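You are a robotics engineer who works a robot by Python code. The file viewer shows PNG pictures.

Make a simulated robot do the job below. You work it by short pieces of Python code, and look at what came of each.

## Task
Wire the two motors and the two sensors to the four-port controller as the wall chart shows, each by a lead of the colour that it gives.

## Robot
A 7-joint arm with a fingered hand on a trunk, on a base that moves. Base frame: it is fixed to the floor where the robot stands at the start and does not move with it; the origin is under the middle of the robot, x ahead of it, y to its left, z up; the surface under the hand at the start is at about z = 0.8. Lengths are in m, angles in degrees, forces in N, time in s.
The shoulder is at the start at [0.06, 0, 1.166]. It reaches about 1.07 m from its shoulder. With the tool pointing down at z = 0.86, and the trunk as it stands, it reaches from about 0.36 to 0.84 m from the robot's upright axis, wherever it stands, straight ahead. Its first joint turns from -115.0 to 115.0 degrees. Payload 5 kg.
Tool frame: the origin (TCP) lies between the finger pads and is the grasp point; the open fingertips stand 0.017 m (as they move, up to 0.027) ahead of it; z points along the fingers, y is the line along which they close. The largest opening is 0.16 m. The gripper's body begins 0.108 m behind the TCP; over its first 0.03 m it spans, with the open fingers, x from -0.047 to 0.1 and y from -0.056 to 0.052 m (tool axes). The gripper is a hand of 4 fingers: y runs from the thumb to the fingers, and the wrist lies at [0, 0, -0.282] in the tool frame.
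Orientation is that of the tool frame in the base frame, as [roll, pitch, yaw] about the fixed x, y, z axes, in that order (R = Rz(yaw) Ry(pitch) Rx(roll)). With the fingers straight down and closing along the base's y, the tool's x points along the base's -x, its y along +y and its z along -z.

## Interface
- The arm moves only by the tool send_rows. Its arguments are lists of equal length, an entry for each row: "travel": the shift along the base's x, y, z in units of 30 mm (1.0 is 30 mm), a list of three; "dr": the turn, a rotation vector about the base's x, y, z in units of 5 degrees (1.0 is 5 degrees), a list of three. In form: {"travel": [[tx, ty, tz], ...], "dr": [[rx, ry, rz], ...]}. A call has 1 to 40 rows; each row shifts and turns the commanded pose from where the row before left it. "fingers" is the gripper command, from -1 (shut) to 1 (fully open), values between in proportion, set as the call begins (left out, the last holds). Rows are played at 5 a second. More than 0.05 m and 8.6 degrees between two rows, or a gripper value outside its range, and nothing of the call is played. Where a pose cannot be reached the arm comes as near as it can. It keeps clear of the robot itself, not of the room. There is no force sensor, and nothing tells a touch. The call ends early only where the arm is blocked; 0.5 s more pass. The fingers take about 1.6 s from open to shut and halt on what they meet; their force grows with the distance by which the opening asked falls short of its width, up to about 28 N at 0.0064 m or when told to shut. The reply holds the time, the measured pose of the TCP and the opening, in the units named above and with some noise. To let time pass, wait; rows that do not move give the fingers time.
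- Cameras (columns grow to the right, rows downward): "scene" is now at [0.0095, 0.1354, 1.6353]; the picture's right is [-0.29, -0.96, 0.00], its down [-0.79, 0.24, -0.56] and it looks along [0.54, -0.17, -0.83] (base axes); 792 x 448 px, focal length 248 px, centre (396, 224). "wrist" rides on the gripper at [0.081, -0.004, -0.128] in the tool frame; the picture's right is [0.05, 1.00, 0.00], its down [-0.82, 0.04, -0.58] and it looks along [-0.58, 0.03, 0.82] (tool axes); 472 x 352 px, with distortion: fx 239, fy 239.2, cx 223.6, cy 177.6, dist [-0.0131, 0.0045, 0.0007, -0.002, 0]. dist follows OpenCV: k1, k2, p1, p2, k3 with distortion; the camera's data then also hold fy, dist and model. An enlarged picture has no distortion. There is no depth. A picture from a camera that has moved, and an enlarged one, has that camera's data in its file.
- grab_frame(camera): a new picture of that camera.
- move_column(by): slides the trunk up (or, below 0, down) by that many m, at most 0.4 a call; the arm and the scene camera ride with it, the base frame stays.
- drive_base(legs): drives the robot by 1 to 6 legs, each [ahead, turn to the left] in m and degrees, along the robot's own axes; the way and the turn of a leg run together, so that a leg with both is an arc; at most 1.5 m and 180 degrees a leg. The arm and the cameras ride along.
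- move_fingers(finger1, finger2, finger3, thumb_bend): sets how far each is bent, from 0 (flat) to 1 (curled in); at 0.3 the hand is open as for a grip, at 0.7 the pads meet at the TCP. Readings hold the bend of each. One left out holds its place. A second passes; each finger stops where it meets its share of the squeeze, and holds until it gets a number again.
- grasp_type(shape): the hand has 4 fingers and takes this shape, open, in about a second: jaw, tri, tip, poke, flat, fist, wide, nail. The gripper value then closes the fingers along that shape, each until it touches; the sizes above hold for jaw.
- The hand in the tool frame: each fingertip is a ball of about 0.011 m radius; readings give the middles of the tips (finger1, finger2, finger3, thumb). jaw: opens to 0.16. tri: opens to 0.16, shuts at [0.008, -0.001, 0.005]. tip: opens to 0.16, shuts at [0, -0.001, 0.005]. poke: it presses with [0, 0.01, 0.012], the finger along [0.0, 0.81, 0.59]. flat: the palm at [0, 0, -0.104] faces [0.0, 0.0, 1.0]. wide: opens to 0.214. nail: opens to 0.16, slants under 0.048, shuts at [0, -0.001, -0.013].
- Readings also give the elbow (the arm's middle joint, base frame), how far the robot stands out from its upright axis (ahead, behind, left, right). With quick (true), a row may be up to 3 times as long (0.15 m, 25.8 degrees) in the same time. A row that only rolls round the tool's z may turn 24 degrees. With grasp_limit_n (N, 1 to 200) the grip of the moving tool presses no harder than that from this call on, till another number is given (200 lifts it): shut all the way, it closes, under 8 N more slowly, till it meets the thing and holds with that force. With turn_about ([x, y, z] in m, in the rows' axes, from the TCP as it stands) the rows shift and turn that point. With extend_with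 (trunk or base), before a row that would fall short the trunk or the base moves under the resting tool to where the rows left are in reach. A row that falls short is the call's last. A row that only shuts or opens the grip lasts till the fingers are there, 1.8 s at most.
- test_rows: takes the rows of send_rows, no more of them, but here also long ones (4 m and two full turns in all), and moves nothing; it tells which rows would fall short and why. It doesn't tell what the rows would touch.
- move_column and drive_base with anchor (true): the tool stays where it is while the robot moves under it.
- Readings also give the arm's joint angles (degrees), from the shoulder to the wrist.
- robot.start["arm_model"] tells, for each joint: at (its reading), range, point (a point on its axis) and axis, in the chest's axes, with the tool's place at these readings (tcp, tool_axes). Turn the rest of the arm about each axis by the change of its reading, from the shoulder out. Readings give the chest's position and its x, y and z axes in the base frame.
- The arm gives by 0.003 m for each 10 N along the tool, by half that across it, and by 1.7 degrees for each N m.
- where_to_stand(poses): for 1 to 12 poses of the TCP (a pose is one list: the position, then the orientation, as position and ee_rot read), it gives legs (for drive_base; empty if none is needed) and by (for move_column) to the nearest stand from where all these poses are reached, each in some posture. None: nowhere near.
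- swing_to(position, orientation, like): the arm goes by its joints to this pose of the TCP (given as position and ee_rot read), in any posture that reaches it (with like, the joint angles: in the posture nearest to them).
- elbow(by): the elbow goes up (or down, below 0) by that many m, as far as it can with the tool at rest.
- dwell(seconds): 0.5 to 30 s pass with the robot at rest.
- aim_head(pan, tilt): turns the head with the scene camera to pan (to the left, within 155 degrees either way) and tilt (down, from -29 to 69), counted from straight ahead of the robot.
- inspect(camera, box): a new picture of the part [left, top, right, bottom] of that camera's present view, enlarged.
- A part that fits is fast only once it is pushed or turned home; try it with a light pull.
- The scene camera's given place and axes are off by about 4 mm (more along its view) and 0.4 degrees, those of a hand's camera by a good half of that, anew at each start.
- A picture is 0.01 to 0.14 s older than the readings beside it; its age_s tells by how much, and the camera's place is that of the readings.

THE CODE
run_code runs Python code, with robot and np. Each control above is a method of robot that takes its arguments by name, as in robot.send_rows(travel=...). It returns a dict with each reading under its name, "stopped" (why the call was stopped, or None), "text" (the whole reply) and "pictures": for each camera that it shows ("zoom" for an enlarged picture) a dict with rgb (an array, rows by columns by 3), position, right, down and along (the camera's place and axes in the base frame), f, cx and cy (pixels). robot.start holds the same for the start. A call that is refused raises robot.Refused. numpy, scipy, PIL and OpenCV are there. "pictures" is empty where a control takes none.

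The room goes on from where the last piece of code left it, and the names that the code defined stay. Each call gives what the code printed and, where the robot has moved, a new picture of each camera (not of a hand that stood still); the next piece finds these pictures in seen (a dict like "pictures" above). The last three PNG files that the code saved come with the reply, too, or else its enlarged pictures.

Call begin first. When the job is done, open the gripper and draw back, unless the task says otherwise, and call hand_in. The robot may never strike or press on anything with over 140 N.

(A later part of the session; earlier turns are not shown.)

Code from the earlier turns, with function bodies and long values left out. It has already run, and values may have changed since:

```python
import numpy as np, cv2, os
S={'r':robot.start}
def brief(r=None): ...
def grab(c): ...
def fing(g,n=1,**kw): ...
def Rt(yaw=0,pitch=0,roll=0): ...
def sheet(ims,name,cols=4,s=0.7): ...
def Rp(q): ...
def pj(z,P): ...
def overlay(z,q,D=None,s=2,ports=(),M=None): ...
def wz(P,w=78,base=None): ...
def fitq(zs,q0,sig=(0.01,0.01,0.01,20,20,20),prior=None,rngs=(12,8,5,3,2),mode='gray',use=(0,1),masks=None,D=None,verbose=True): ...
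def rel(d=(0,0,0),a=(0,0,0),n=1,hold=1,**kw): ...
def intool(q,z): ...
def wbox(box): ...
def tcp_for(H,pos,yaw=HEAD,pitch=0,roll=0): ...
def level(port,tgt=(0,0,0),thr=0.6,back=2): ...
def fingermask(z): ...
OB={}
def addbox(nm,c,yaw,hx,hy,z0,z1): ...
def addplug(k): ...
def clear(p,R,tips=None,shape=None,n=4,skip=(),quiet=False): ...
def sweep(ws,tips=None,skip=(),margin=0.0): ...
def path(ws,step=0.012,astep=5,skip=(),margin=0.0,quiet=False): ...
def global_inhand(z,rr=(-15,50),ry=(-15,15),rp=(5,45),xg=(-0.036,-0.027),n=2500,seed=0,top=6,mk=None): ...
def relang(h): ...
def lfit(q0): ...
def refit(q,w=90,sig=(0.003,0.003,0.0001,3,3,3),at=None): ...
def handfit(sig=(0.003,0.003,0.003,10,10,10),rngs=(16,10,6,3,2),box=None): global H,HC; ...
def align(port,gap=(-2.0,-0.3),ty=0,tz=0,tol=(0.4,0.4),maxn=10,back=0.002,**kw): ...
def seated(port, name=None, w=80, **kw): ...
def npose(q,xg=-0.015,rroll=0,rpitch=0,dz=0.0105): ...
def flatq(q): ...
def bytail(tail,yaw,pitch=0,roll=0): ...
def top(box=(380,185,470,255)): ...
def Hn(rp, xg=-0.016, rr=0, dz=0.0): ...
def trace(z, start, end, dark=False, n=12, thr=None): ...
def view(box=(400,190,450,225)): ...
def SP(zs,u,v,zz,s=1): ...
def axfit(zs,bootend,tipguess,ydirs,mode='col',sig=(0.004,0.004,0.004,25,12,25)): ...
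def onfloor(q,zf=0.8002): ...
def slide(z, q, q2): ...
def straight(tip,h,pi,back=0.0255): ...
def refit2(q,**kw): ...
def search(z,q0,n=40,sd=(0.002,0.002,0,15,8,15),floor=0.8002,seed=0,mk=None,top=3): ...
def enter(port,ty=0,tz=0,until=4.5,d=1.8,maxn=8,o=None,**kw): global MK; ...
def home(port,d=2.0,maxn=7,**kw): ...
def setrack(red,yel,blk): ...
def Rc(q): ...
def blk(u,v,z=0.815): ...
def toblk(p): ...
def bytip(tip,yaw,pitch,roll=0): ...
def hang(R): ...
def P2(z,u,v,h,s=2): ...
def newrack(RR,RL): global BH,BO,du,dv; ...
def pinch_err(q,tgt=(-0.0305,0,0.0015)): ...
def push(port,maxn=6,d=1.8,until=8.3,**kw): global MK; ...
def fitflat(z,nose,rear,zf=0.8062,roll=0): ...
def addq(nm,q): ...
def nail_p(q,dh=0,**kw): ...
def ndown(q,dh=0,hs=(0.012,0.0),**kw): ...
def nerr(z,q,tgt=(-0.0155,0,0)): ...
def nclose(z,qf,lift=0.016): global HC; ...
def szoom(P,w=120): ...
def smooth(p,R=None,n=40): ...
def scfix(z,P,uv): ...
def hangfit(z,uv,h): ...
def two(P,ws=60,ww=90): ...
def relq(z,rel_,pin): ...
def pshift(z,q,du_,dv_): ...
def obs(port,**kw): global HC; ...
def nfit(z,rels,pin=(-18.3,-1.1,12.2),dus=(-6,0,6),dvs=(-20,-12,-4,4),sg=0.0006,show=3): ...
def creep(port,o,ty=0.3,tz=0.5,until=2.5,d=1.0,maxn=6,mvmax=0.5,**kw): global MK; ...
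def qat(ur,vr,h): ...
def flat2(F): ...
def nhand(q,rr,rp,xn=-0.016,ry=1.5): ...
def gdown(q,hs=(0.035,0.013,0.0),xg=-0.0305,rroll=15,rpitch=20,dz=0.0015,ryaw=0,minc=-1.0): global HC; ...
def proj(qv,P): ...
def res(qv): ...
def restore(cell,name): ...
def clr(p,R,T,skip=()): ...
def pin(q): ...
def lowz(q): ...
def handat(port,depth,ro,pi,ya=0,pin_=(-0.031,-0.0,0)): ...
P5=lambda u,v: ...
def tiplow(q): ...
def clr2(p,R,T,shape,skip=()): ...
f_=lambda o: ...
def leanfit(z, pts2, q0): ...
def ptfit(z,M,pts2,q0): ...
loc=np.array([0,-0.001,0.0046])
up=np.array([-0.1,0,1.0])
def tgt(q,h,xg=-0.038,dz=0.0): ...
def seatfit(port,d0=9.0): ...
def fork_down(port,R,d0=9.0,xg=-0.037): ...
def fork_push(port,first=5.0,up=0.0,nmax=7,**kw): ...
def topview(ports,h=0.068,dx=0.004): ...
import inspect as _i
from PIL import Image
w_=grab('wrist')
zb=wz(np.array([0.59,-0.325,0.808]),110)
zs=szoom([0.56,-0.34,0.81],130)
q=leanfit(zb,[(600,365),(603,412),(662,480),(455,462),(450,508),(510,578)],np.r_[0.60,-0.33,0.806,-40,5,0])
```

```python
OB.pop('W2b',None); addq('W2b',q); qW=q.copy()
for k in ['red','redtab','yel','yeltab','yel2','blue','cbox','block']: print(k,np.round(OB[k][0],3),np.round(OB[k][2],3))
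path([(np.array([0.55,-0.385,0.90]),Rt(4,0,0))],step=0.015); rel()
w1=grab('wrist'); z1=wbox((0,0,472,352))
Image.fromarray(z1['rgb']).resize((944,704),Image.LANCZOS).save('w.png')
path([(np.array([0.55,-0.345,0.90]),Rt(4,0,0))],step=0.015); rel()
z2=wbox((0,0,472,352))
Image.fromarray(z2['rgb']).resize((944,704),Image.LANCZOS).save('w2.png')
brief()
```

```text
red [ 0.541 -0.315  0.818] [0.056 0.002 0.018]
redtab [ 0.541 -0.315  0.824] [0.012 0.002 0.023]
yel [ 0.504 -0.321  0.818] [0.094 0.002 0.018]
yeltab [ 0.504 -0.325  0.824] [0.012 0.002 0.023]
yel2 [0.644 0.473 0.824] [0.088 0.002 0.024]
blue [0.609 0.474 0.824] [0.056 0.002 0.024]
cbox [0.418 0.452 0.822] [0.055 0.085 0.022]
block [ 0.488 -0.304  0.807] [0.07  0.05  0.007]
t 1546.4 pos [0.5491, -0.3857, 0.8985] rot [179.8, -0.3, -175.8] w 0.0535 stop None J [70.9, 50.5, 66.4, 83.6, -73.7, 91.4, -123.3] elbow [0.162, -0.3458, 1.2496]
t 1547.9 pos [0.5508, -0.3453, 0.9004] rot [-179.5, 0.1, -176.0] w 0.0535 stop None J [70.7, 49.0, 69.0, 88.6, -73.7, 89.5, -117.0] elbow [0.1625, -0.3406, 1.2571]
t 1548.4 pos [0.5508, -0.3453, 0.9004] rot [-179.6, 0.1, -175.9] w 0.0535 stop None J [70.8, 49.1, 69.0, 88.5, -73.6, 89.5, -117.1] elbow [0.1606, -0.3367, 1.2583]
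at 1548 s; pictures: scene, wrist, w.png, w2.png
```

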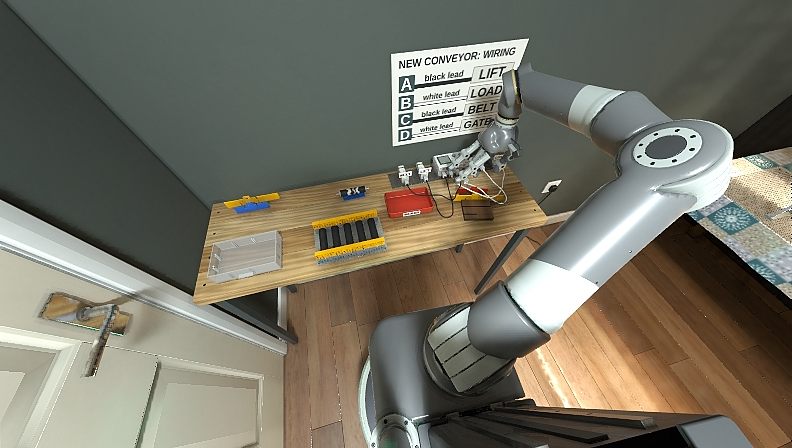

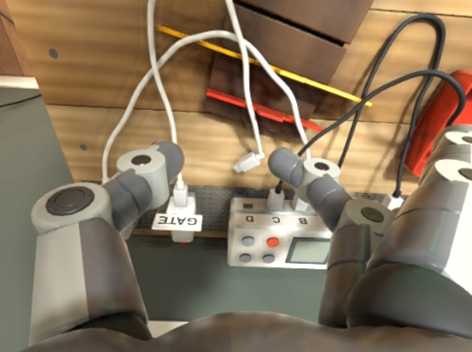

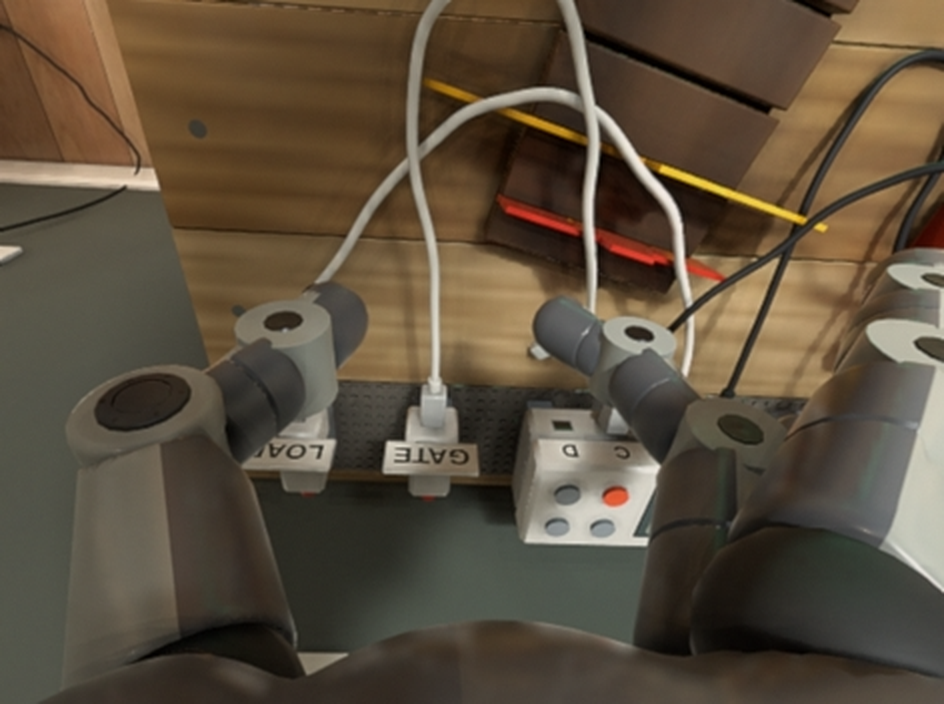

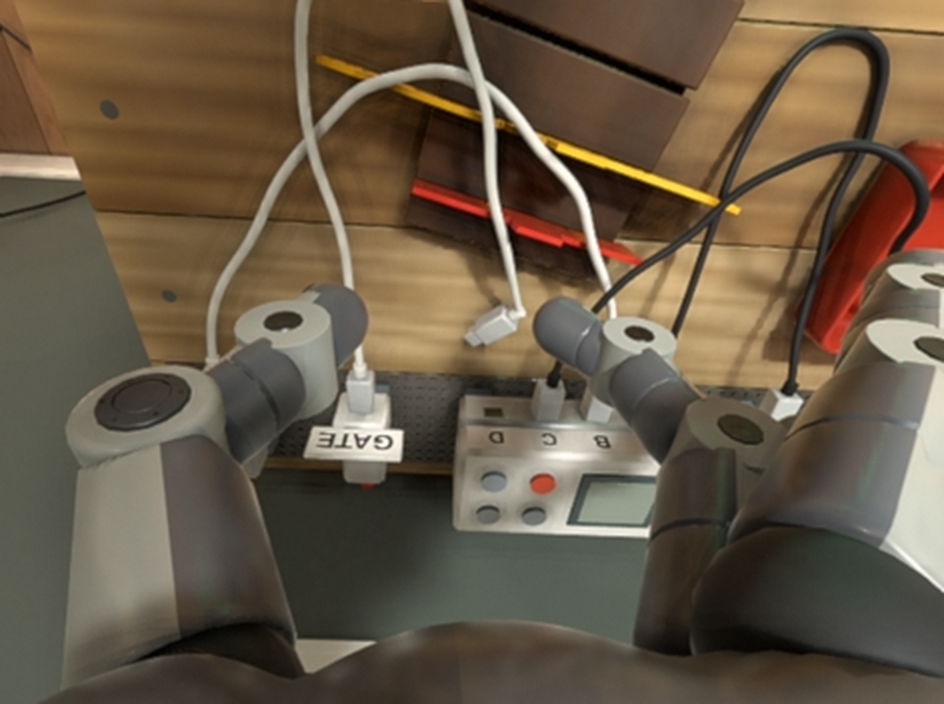

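```python
def trace(z,pts2,n=40,hw=9):
    pts=np.array(pts2,float)/2; t=np.r_[0,np.cumsum(np.linalg.norm(np.diff(pts,axis=0),axis=1))]; ts=np.linspace(0,t[-1],n)
    return np.c_[np.interp(ts,t,pts[:,0]),np.interp(ts,t,pts[:,1])]
def tri2(za,A,zb_,B,zs=np.arange(0.80,0.88,0.0005)):
    Bd=trace(zb_,B,400); out=[]
    for u,v in A:
        P=np.array([P2(za,u,v,h) for h in zs]); U=pj(zb_,P); d=np.linalg.norm(U[:,None]-Bd[None],axis=2).min(1); out.append(P[d.argmin()])
    return np.array(out)
A=[(567,5),(577,40),(586,90),(593,140),(590,200),(590,260),(592,300)]
B=[(450,-20),(456,0),(468,40),(482,90),(490,140),(493,190),(503,240),(515,290),(520,312)]
LP=tri2(z1,A,z2,B); print(np.round(LP,4))
print(np.round(tri2(z1,[(436,370),(433,250),(415,150),(413,80),(420,35)],z2,[(360,360),(348,280),(335,215),(308,130),(300,60),(303,0),(310,-30)]),4))
print('B lead',np.round(tri2(z1,[(688,300),(677,230),(650,180),(620,135)],z2,[(612,300),(592,245),(580,195),(545,155),(515,115),(490,90)]),4))
print('C lead',np.round(tri2(z1,[(680,320),(720,285),(780,250),(830,210)],z2,[(560,365),(575,335),(600,303),(640,268),(700,225),(750,180),(800,158)]),4))
```

```text
[[ 0.456  -0.3577  0.8285]
 [ 0.4654 -0.3535  0.837 ]
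 [ 0.4795 -0.3461  0.837 ]
 [ 0.4949 -0.3395  0.84  ]
 [ 0.5176 -0.3328  0.8365]
 [ 0.5465 -0.3218  0.828 ]
 [ 0.5711 -0.3108  0.819 ]]
[[ 0.6158 -0.3855  0.8305]
 [ 0.5457 -0.3944  0.839 ]
 [ 0.5067 -0.4055  0.8385]
 [ 0.4843 -0.4083  0.833 ]
 [ 0.4706 -0.4071  0.8315]]
B lead [[ 0.5595 -0.2703  0.8315]
 [ 0.5251 -0.2931  0.838 ]
 [ 0.5056 -0.3145  0.8435]
 [ 0.4915 -0.3317  0.8445]]
C lead [[ 0.5698 -0.2706  0.833 ]
 [ 0.5526 -0.2544  0.8255]
 [ 0.5285 -0.2446  0.8375]
 [ 0.5101 -0.231   0.835 ]]
at 1548 s; pictures: none, as the robot has not moved
```

```python
RG=Rt(25,0,10); Pp=np.array([0.461,-0.3555,0.834])
fing(-0.7,3)
T_=np.array(S['r']['fingertips']); lc=(T_[1]+T_[3])/2; print(lc)
p=Pp-RG@lc
clear(p,RG); clear(p-np.array([0.02,0.01,0]),RG)
path([(p+[0,0,0.06],RG),(p+[0,0,0.022],RG)],step=0.012); rel()
z3=wbox((60,40,400,293)); 
def mark(z,Ps,s=2,col=(255,0,0)):
    im=cv2.resize(np.asarray(z['rgb']).astype(np.uint8),None,fx=s,fy=s,interpolation=cv2.INTER_CUBIC)
    for u in pj(z,np.atleast_2d(Ps)): cv2.circle(im,tuple(int(round(a)) for a in (u+0.5)*s-0.5),3,col,-1)
    return im
sheet([mark(z3,np.r_[LP,[Pp]])],'a.png',1,1.0)
```

```text
g -0.7 w 0.0246 bend [0.02, 0.64, 0.0, 0.64] tips [[0.03, 0.124, -0.0144], [0.0005, 0.0215, 0.0052], [-0.0306, 0.1254, -0.0153], [0.0, -0.0241, 0.0036]]
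[ 0.0003 -0.0013  0.0044]
[(-0.0, 'yel', 'thumbdrum1'), (9.8, 'block', 'f2nail'), (13.7, 'table', 'thumbnail'), (36.3, 'yeltab', 'thumb0')]
[(9.8, 'block', 'f2nail'), (13.6, 'yel', 'thumbdrum1'), (13.7, 'table', 'thumbnail'), (57.0, 'yeltab', 'thumb0')]
t 1553.0 pos [0.4626, -0.3526, 0.8602] rot [170.0, -0.2, -155.2] w 0.0246 stop None J [83.3, 52.9, 72.8, 97.0, -70.9, 91.1, -143.2] elbow [0.1037, -0.3744, 1.2377]
at 1554 s; pictures: scene, wrist, a.png
```

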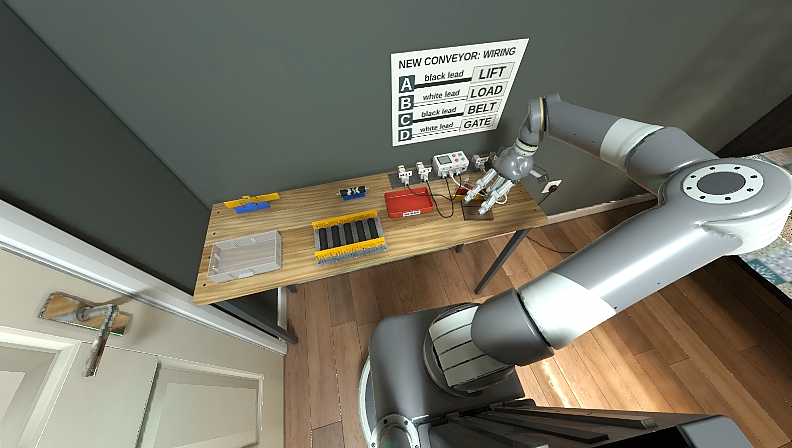

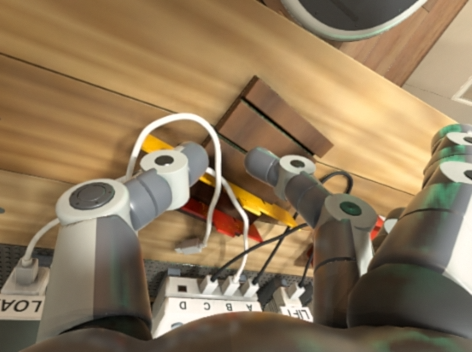

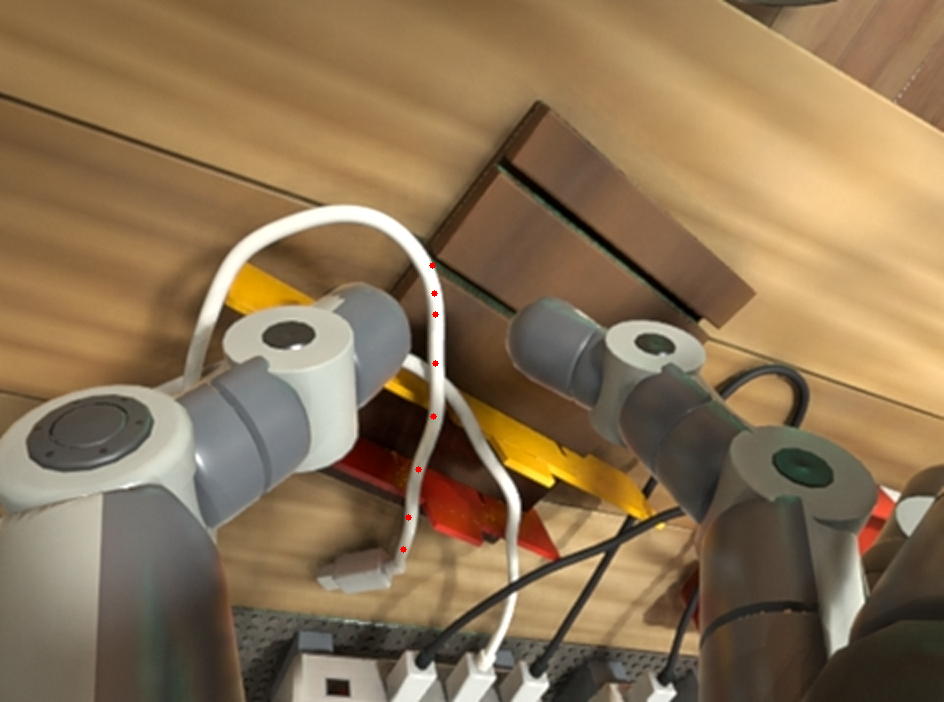

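```python
for yw in (10,18,25):
    for ro in (-5,0,5):
        R_=Rt(yw,0,ro); print(yw,ro,clr2(Pp-R_@lc,R_,T_,'tip')[:2])
RG=Rt(15,0,0); p=Pp-RG@lc
path([(p+[0,0,0.022],RG)],step=0.01,astep=4); path([(p,RG)],step=0.006); rel()
z3=wbox((140,80,320,214)); sheet([mark(z3,np.r_[LP,[Pp]])],'a.png',1,1.0)
```

```text
10 -5 [(3.8, 'block', 'f2nail'), (11.9, 'yel', 'thumbdrum1')]
10 0 [(5.7, 'block', 'f2nail'), (9.8, 'yel', 'thumbdrum1')]
10 5 [(6.8, 'yel', 'thumbdrum1'), (7.7, 'block', 'f2nail')]
18 -5 [(3.8, 'block', 'f2nail'), (9.3, 'yel', 'thumbdrum1')]
18 0 [(5.7, 'block', 'f2nail'), (6.7, 'yel', 'thumbdrum1')]
18 5 [(4.1, 'yel', 'thumbdrum1'), (7.7, 'block', 'f2nail')]
25 -5 [(3.8, 'block', 'f2nail'), (7.1, 'yel', 'thumb0')]
25 0 [(4.9, 'yel', 'thumbdrum1'), (5.7, 'block', 'f2nail')]
25 5 [(2.2, 'yel', 'thumbdrum1'), (7.7, 'block', 'f2nail')]
t 1554.8 pos [0.461, -0.3546, 0.8625] rot [179.8, 0.3, -164.7] w 0.0246 stop None J [86.7, 47.8, 74.8, 105.8, -73.0, 80.4, -123.6] elbow [0.0838, -0.3547, 1.2651]
t 1556.2 pos [0.462, -0.3544, 0.8384] rot [179.9, 0.0, -165.2] w 0.0246 stop None J [85.3, 50.0, 73.0, 106.4, -75.2, 78.9, -121.1] elbow [0.0895, -0.3619, 1.2535]
at 1557 s; pictures: scene, wrist, a.png
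```

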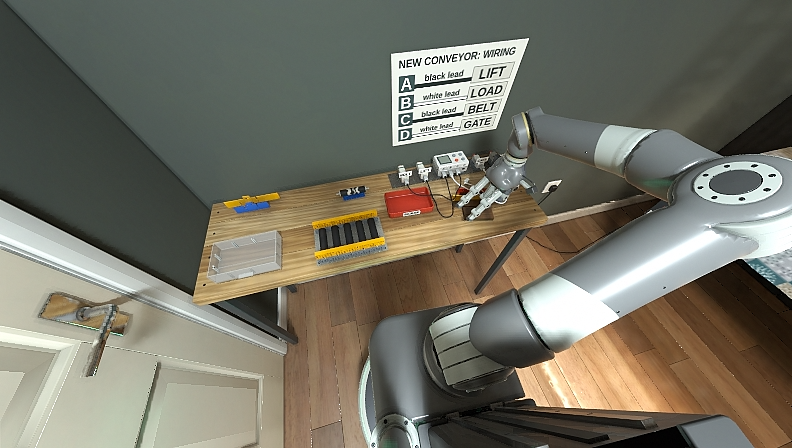

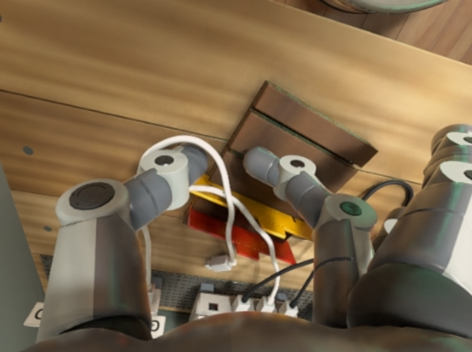

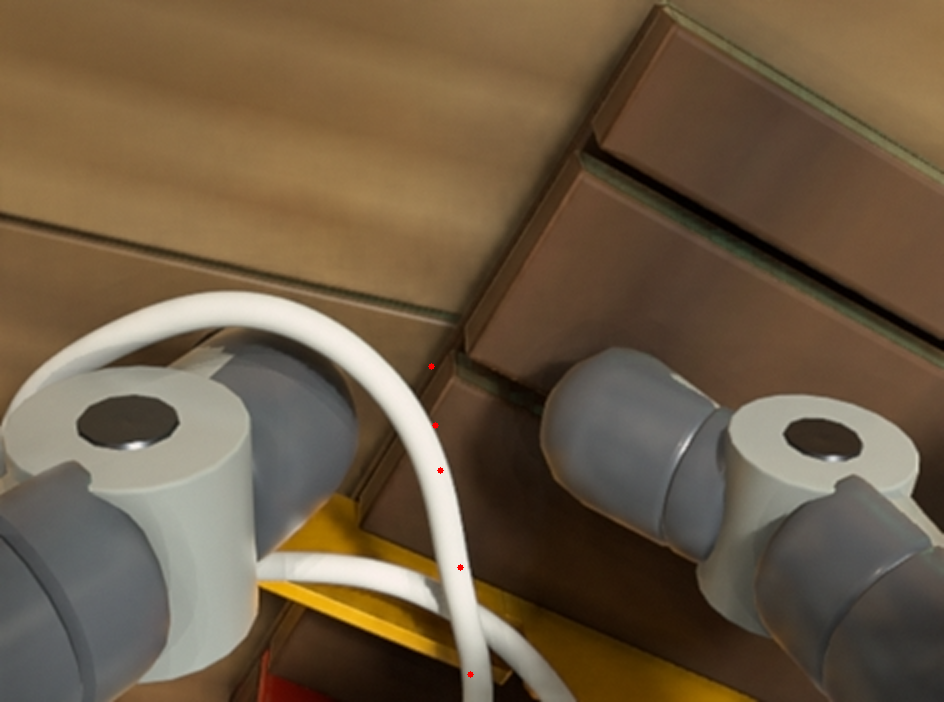

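```python
rel((0.001,-0.002,0.0015),n=2)
fing(-1,6,grasp_limit_n=5)
z3=wbox((140,120,320,300)); sheet([mark(z3,np.r_[LP,[Pp]])],'a.png',1,1.0)
```

```text
g -1 w 0.0001 bend [0.16, 0.71, 0.17, 0.7] tips [[0.0301, 0.1081, -0.0027], [0.0, 0.0073, 0.0082], [-0.0306, 0.1066, -0.0024], [-0.0004, -0.0099, 0.0049]]
at 1560 s; pictures: scene, wrist, a.png
```

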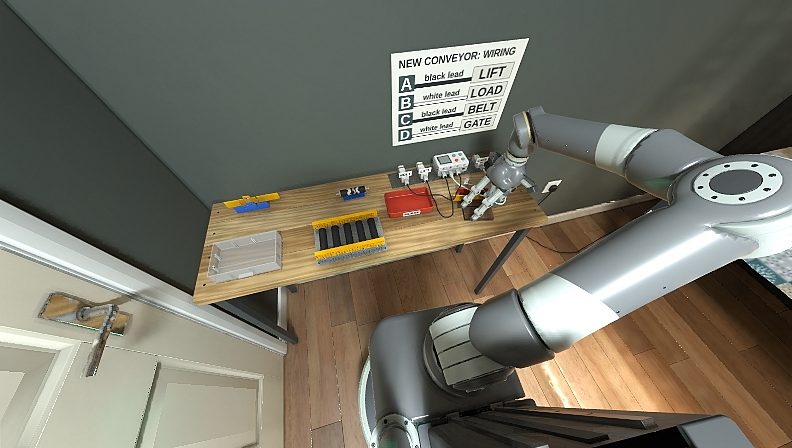

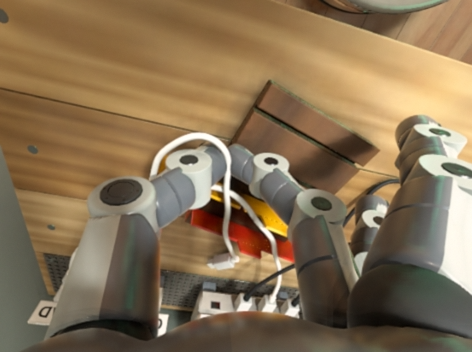

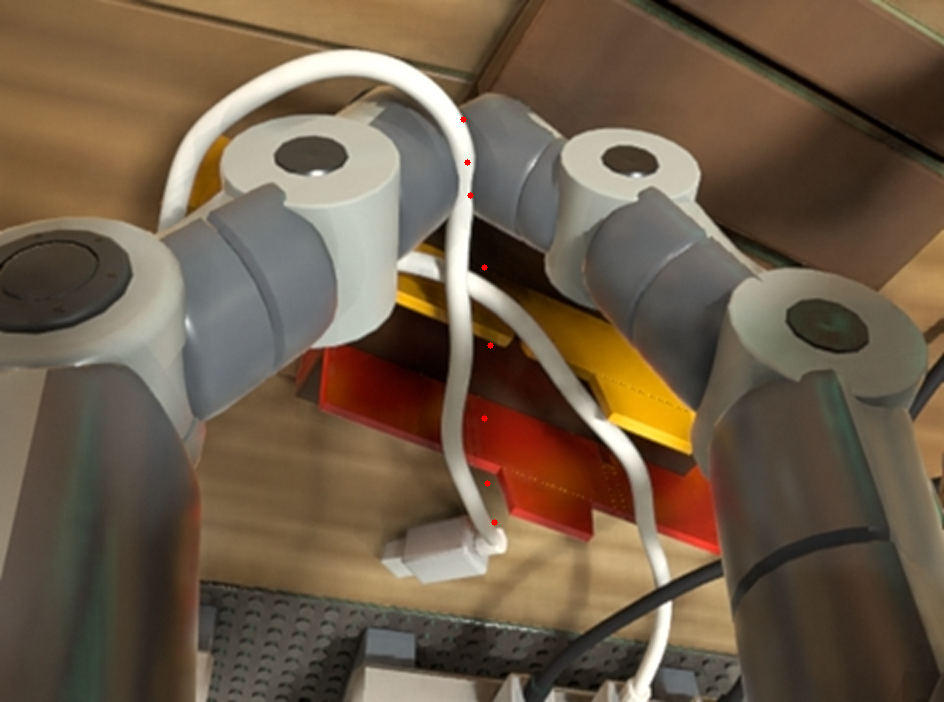

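```python
fing(-0.85,4)
za=wbox((150,100,310,219))
rel((0,0,0.006),n=2)
zb=wbox((150,100,310,219)); zs=szoom([0.47,-0.365,0.84],70)
sheet([za['rgb'],zb['rgb'],cv2.resize(zs['rgb'],None,fx=0.78,fy=0.78)],'a.png',3,1.0); brief()
```

```text
g -0.85 w 0.0136 bend [0.01, 0.67, 0.01, 0.67] tips [[0.0304, 0.1248, -0.0152], [-0.0001, 0.0172, 0.0058], [-0.0299, 0.1249, -0.0157], [-0.0002, -0.0187, 0.0039]]
t 1562.1 pos [0.462, -0.3565, 0.8454] rot [179.9, 0.0, -165.2] w 0.0136 stop None J [85.5, 49.4, 73.3, 105.8, -74.7, 79.6, -122.1] elbow [0.0891, -0.3631, 1.2601]
at 1562 s; pictures: scene, wrist, a.png
```

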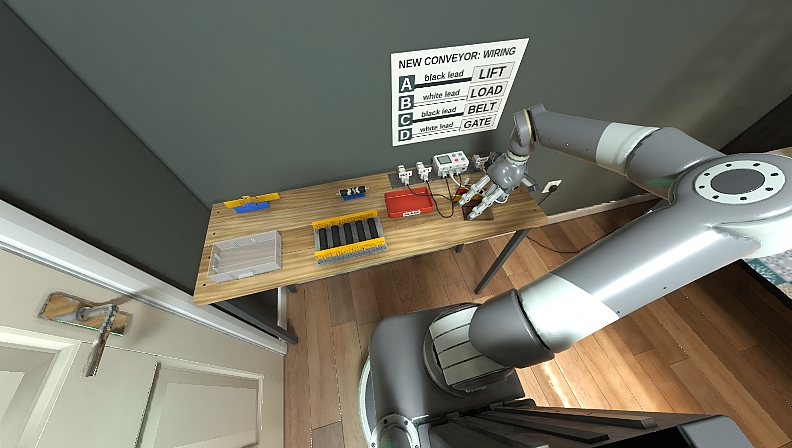

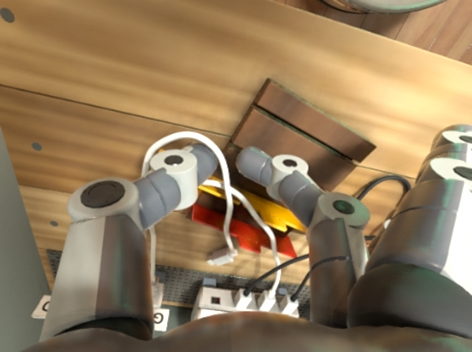

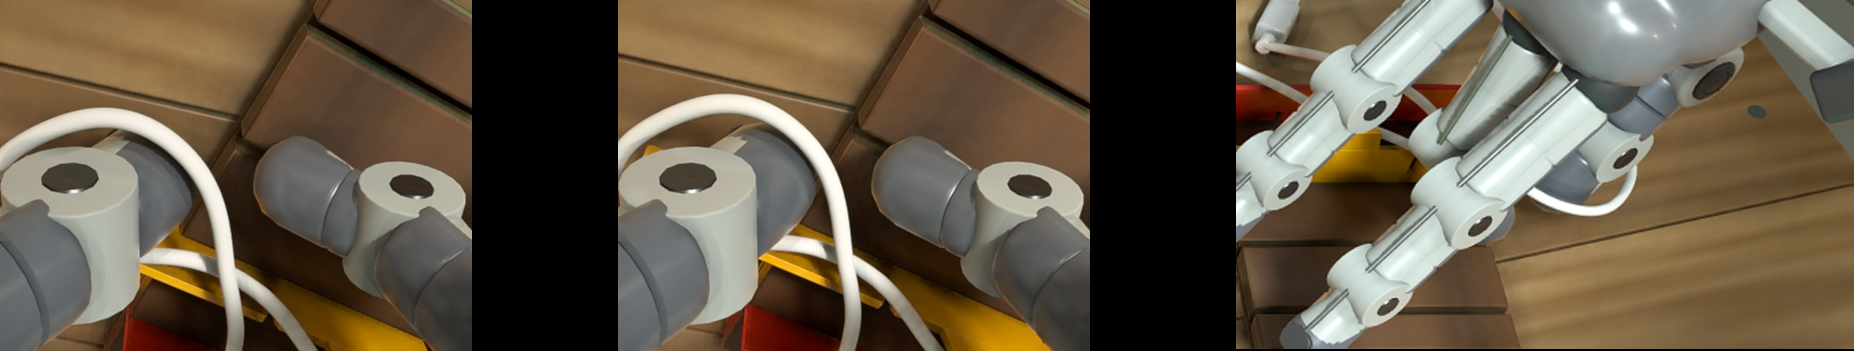

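```python
rel((0.002,-0.001,0.0),n=1)
fing(-1,5,grasp_limit_n=5)
z3=wbox((140,120,320,300)); sheet([mark(z3,np.r_[LP,[Pp]])],'a.png',1,1.0)
```

```text
g -1 w 0.0 bend [0.14, 0.7, 0.14, 0.7] tips [[0.0297, 0.1092, -0.003], [0.0004, 0.009, 0.0078], [-0.03, 0.1101, -0.0025], [0.0001, -0.0078, 0.0037]]
at 1565 s; pictures: scene, wrist, a.png
```

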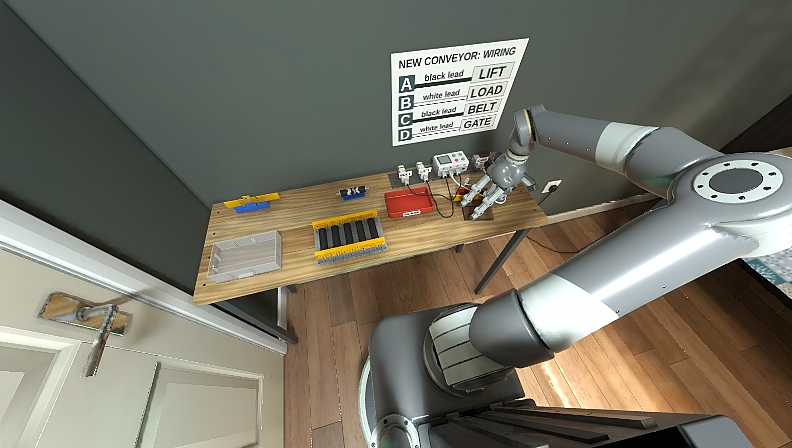

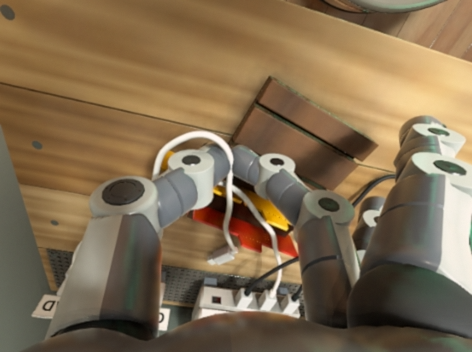

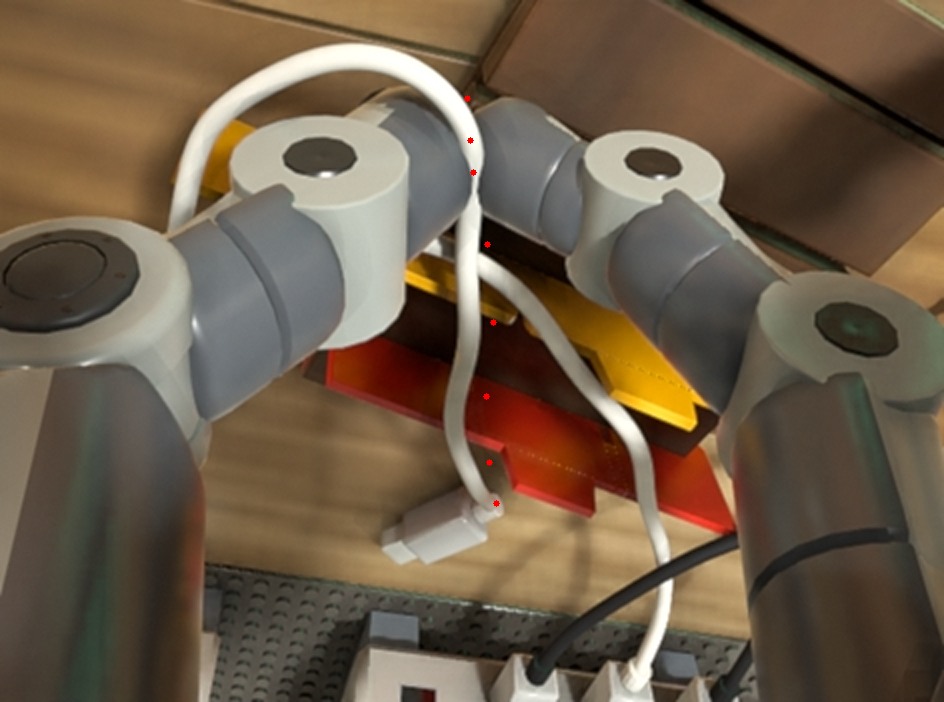

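```python
za=wz(qW[:3]+[-0.02,0,0.005],70)
rel((-0.0095,-0.004,0),n=4)
zb=wz(qW[:3]+[-0.02,0,0.005],70); zs=szoom([0.57,-0.33,0.82],70)
sheet([za['rgb'],zb['rgb']],'a.png',2,2.0); Image.fromarray(zs['rgb']).save('zs.png'); brief()
```

```text
t 1565.7 pos [0.4548, -0.3626, 0.8467] rot [179.9, 0.0, -165.2] w 0.0 stop None J [86.9, 49.0, 73.5, 106.4, -74.3, 79.3, -123.0] elbow [0.0835, -0.3608, 1.2573]
at 1566 s; pictures: scene, wrist, a.png, zs.png
```

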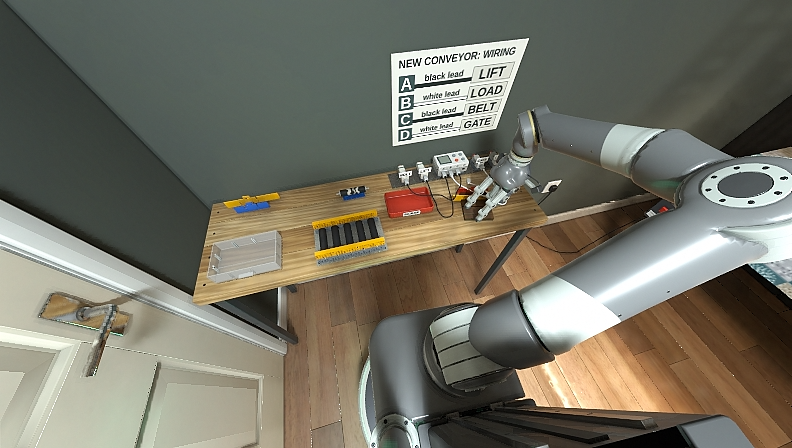

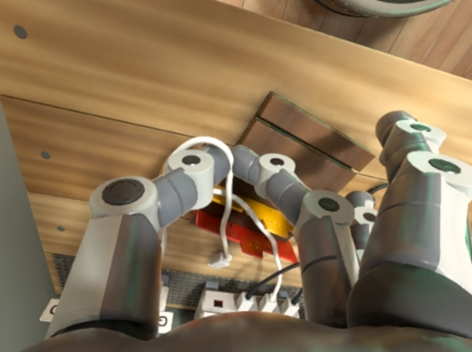

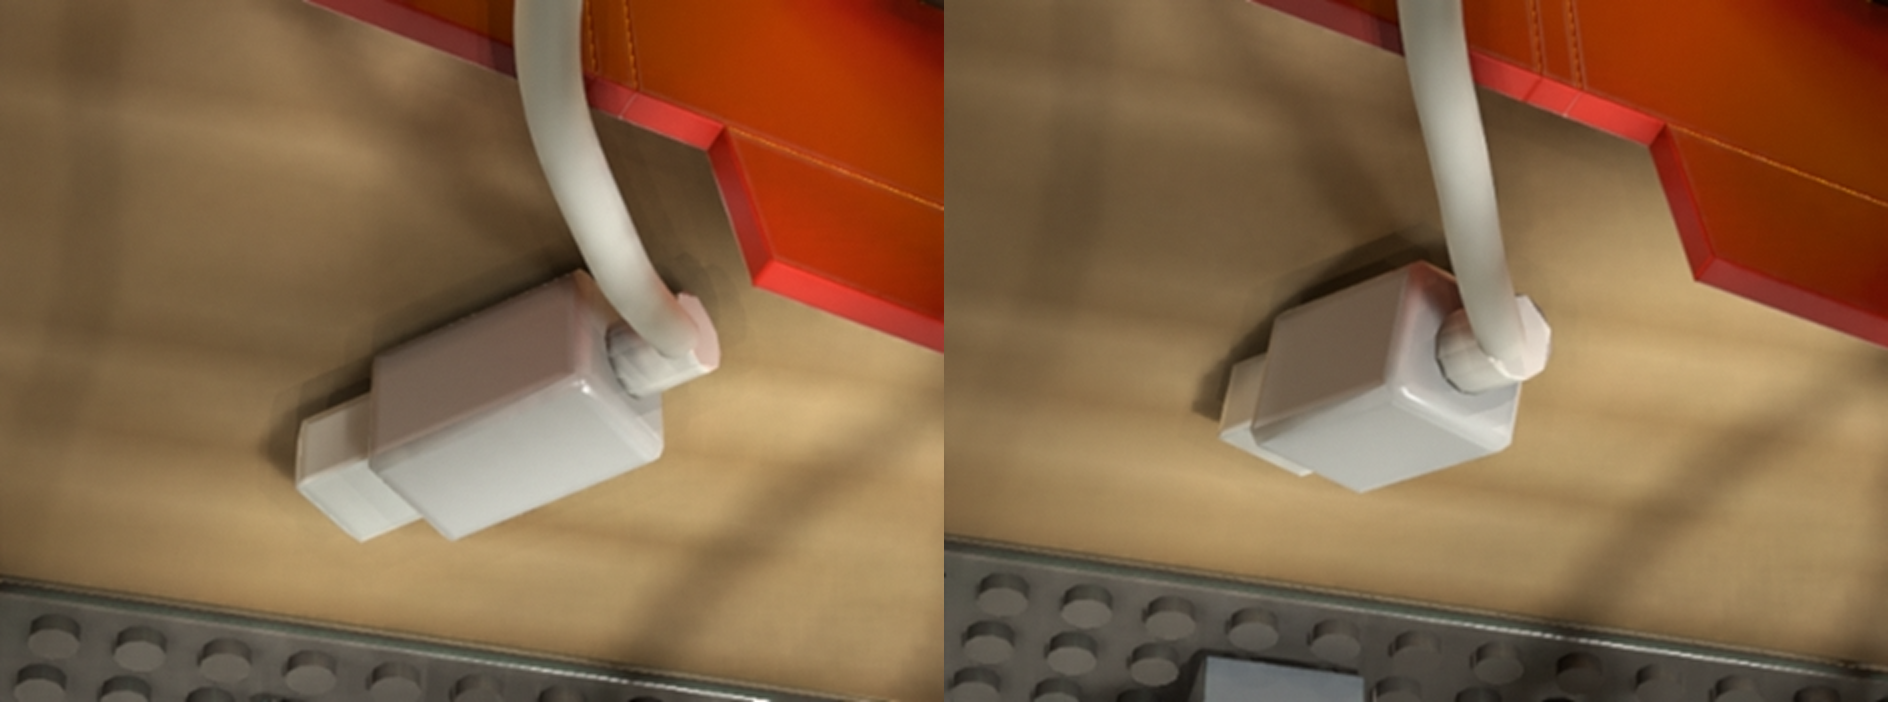

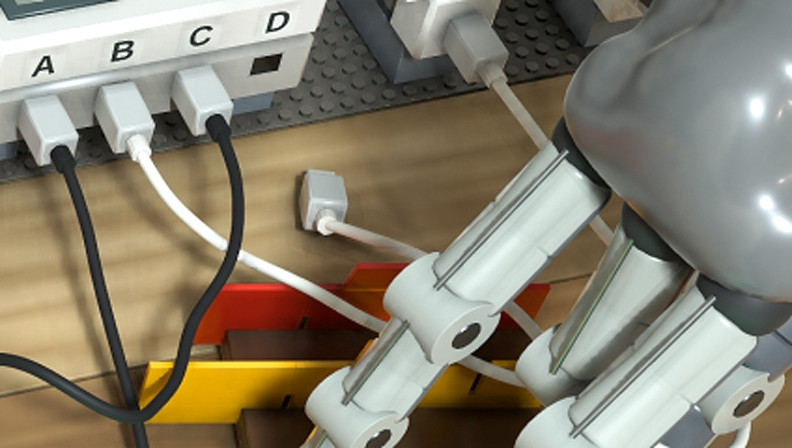

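```python
q=leanfit(zb,[(1422-944,262),(1402-944,390),(1513-944,440),(1278-944,312),(1252-944,440),(1360-944,492)],np.r_[0.603,-0.32,0.807,-20,22,0])
sheet([overlay(zb,q,s=2)],'a.png',1,1.0)
```

```text
q [ 0.6059 -0.3262  0.8056] [-19.4  18.8  -0.6] n 111 med 0.25 sd [0.36 0.1  0.26] [0.3 0.2 0.5]
tail [ 0.5801 -0.3171  0.8149] low 0.7994
at 1566 s; pictures: a.png
```

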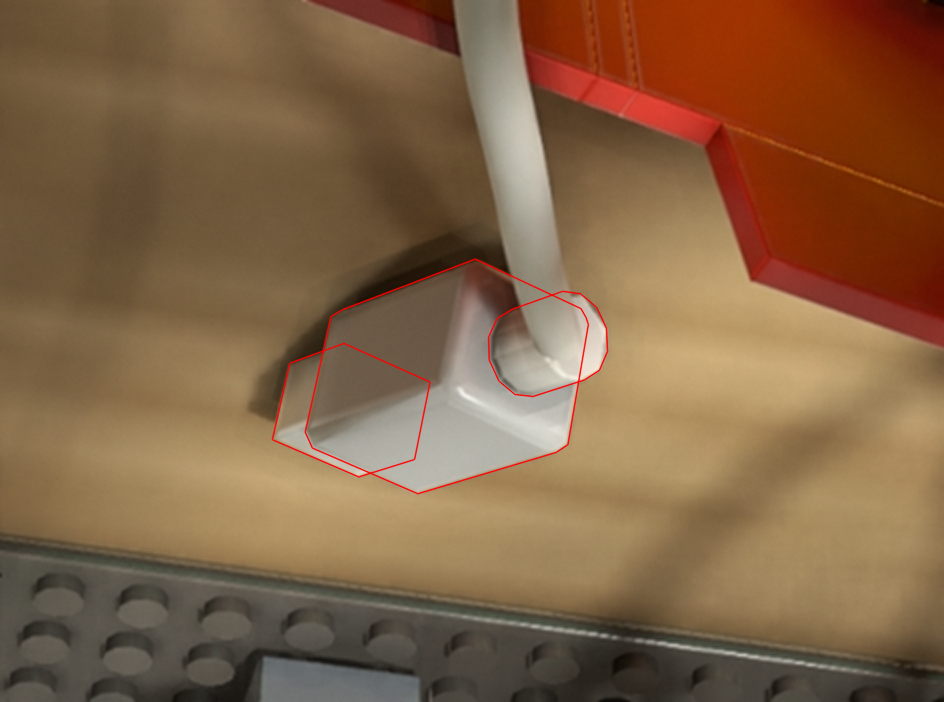

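```python
rel((-0.012,0.001,0),n=5)
zb=wz(q[:3]+[-0.02,0,0.005],70); zs=szoom([0.57,-0.33,0.82],70)
sheet([zb['rgb']],'a.png',1,2.0); Image.fromarray(zs['rgb']).save('zs.png'); brief()
```

```text
t 1567.3 pos [0.4424, -0.3608, 0.8449] rot [-180.0, 0.0, -165.1] w 0.0 stop None J [88.8, 48.3, 74.3, 108.5, -73.9, 78.4, -122.7] elbow [0.0717, -0.356, 1.2645]
at 1567 s; pictures: scene, wrist, a.png, zs.png
```

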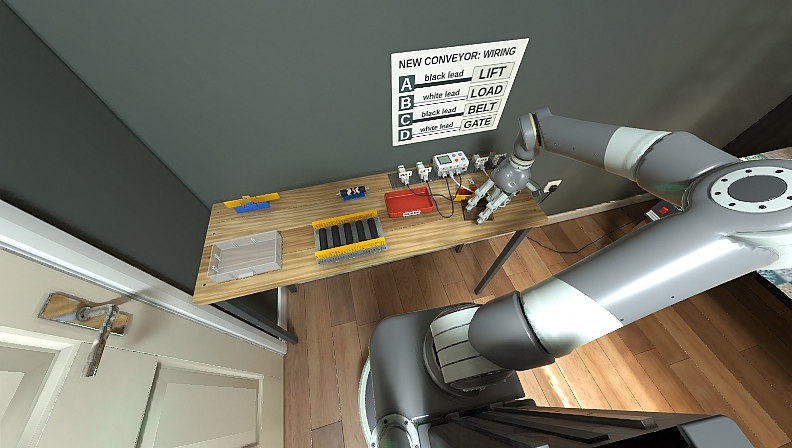

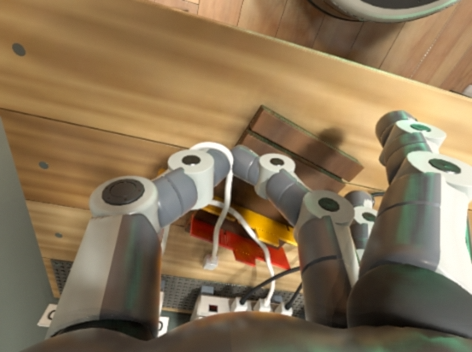

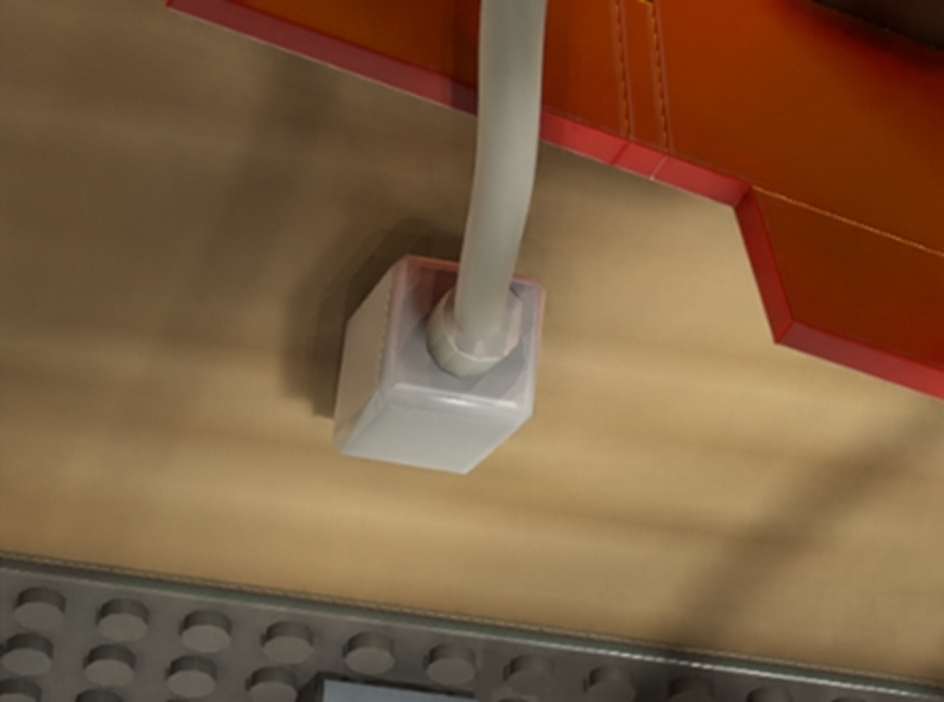

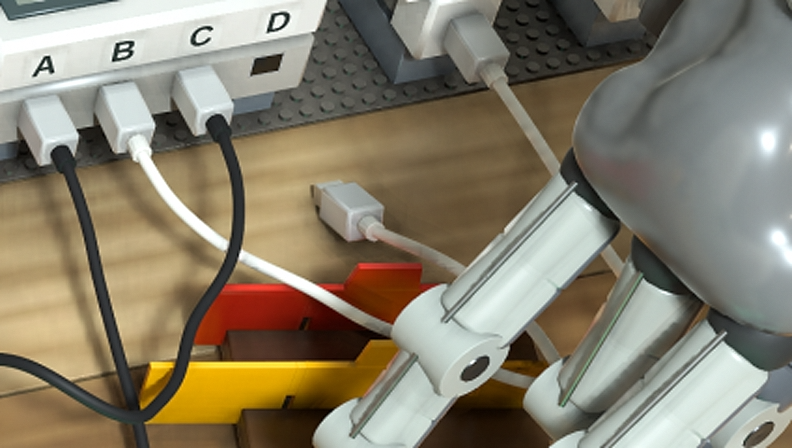

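```python
q=leanfit(zb,[(405,258),(383,398),(530,412),(350,320),(338,450),(466,470)],np.r_[0.597,-0.329,0.808,3,25,0])
sheet([overlay(zb,q,s=2)],'a.png',1,1.0)
```

```text
q [ 0.6006 -0.3297  0.8063] [ 2.4 22.6  0. ] n 100 med 0.04 sd [0.41 0.1  0.27] [0.2 0.2 0.4]
tail [ 0.5738 -0.3308  0.8175] low 0.7997
at 1567 s; pictures: a.png
```

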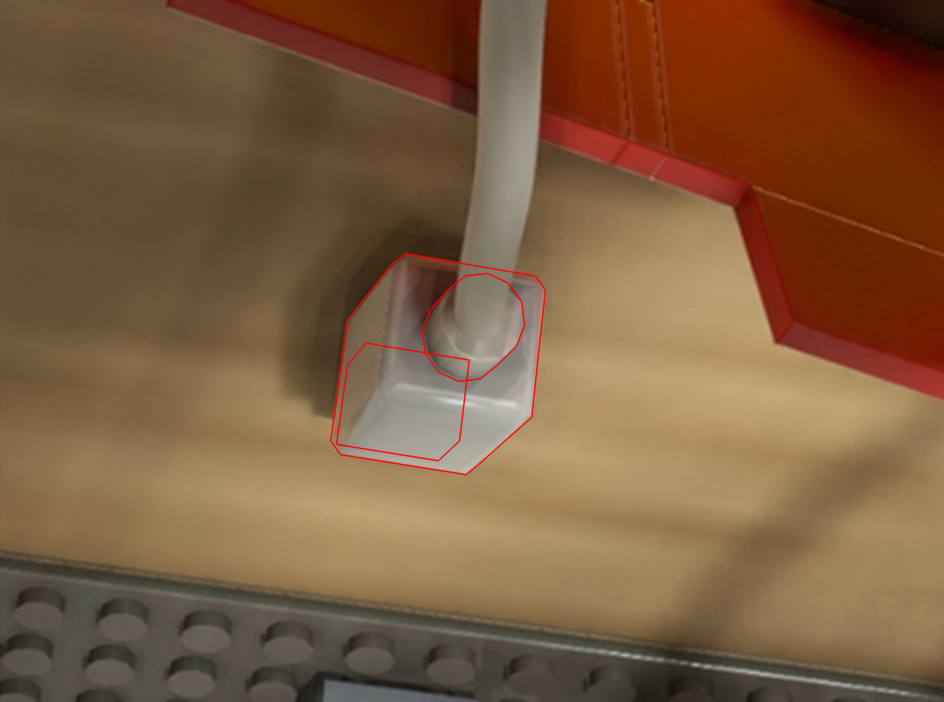

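```python
rel((-0.003,0,0),n=2)
fing(-0.85,5,grasp_limit_n=5)
za=wbox((140,120,320,300))
rel((0.005,-0.002,0.002),n=3); rel((0.002,0,0.012),n=4)
zb=wbox((140,120,320,300))
sheet([za['rgb'],zb['rgb']],'a.png',2,2.0); brief()
```

```text
g -0.85 w 0.0137 bend [0.02, 0.67, 0.02, 0.66] tips [[0.0305, 0.1226, -0.0131], [0.0002, 0.0164, 0.0063], [-0.0294, 0.1245, -0.0145], [0.0004, -0.019, 0.0045]]
t 1572.2 pos [0.4451, -0.3618, 0.86] rot [179.9, -0.1, -165.0] w 0.0114 stop None J [88.9, 47.1, 74.9, 107.2, -72.7, 80.0, -124.4] elbow [0.0717, -0.3521, 1.2693]
at 1572 s; pictures: scene, wrist, a.png
```

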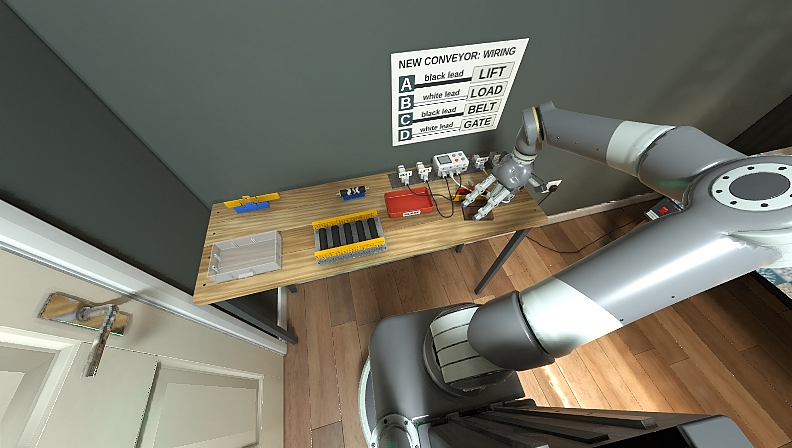

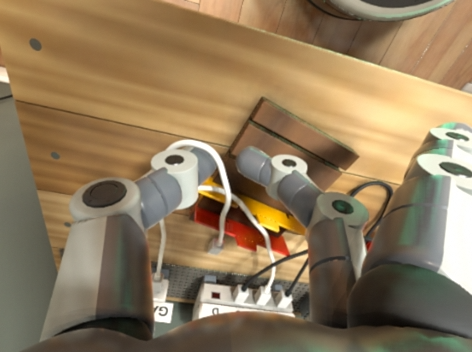

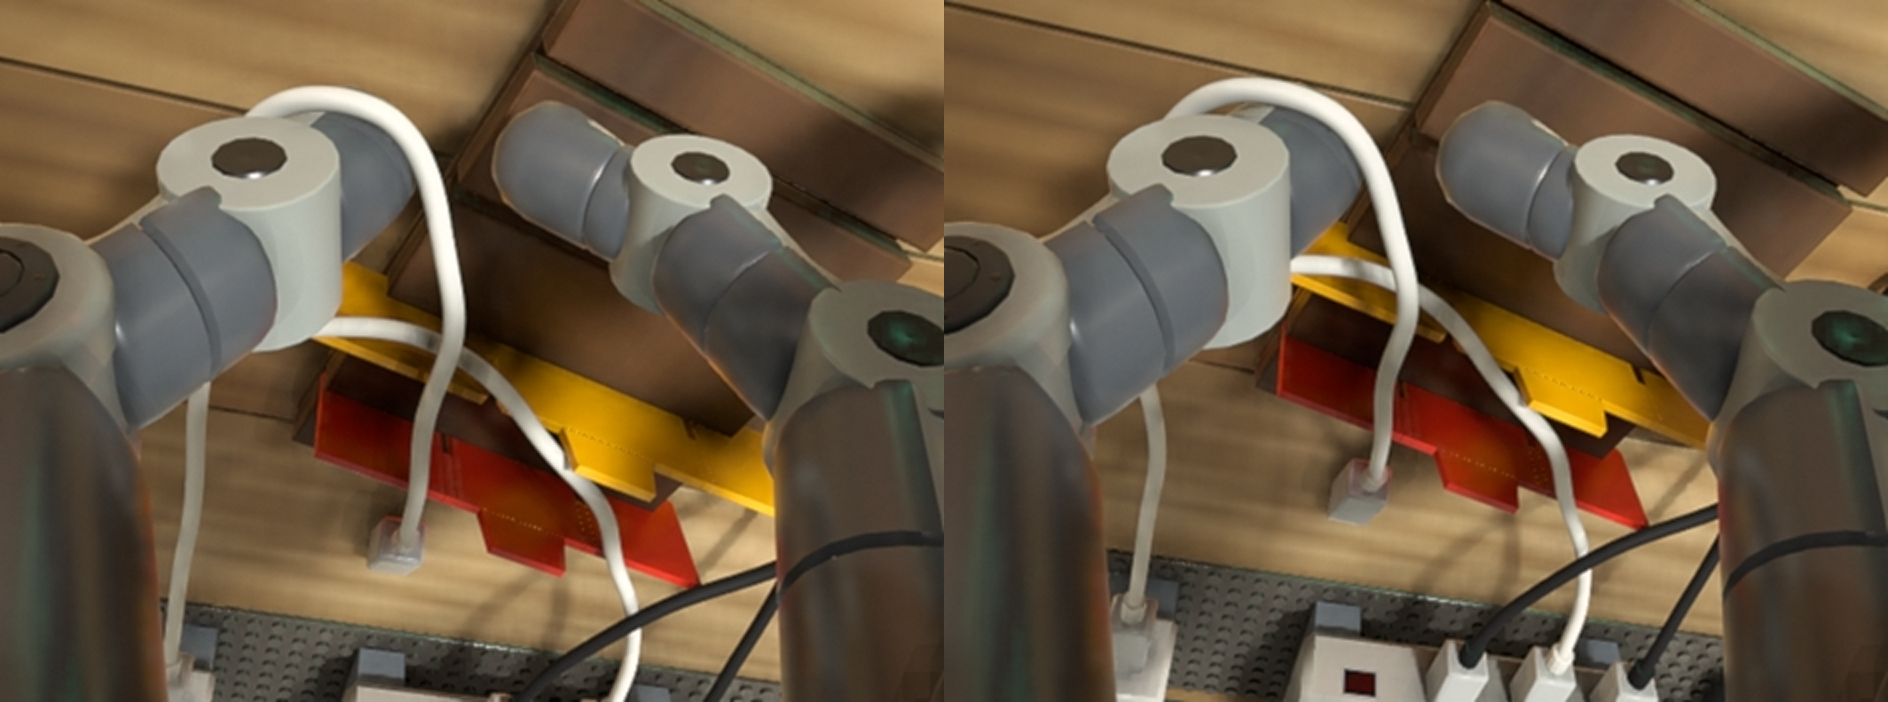

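```python
rel((0.014,0.000,0.0),n=5)
za=wbox((140,100,320,280))
rel((0.003,0,0.012),n=4)
zb=wbox((140,100,320,280))
sheet([za['rgb'],zb['rgb']],'a.png',2,2.0); brief()
```

```text
t 1574.8 pos [0.4638, -0.3618, 0.8718] rot [179.9, -0.1, -165.0] w 0.0114 stop None J [86.1, 47.6, 74.5, 103.7, -73.0, 82.3, -125.4] elbow [0.0859, -0.3531, 1.2683]
at 1575 s; pictures: scene, wrist, a.png
```

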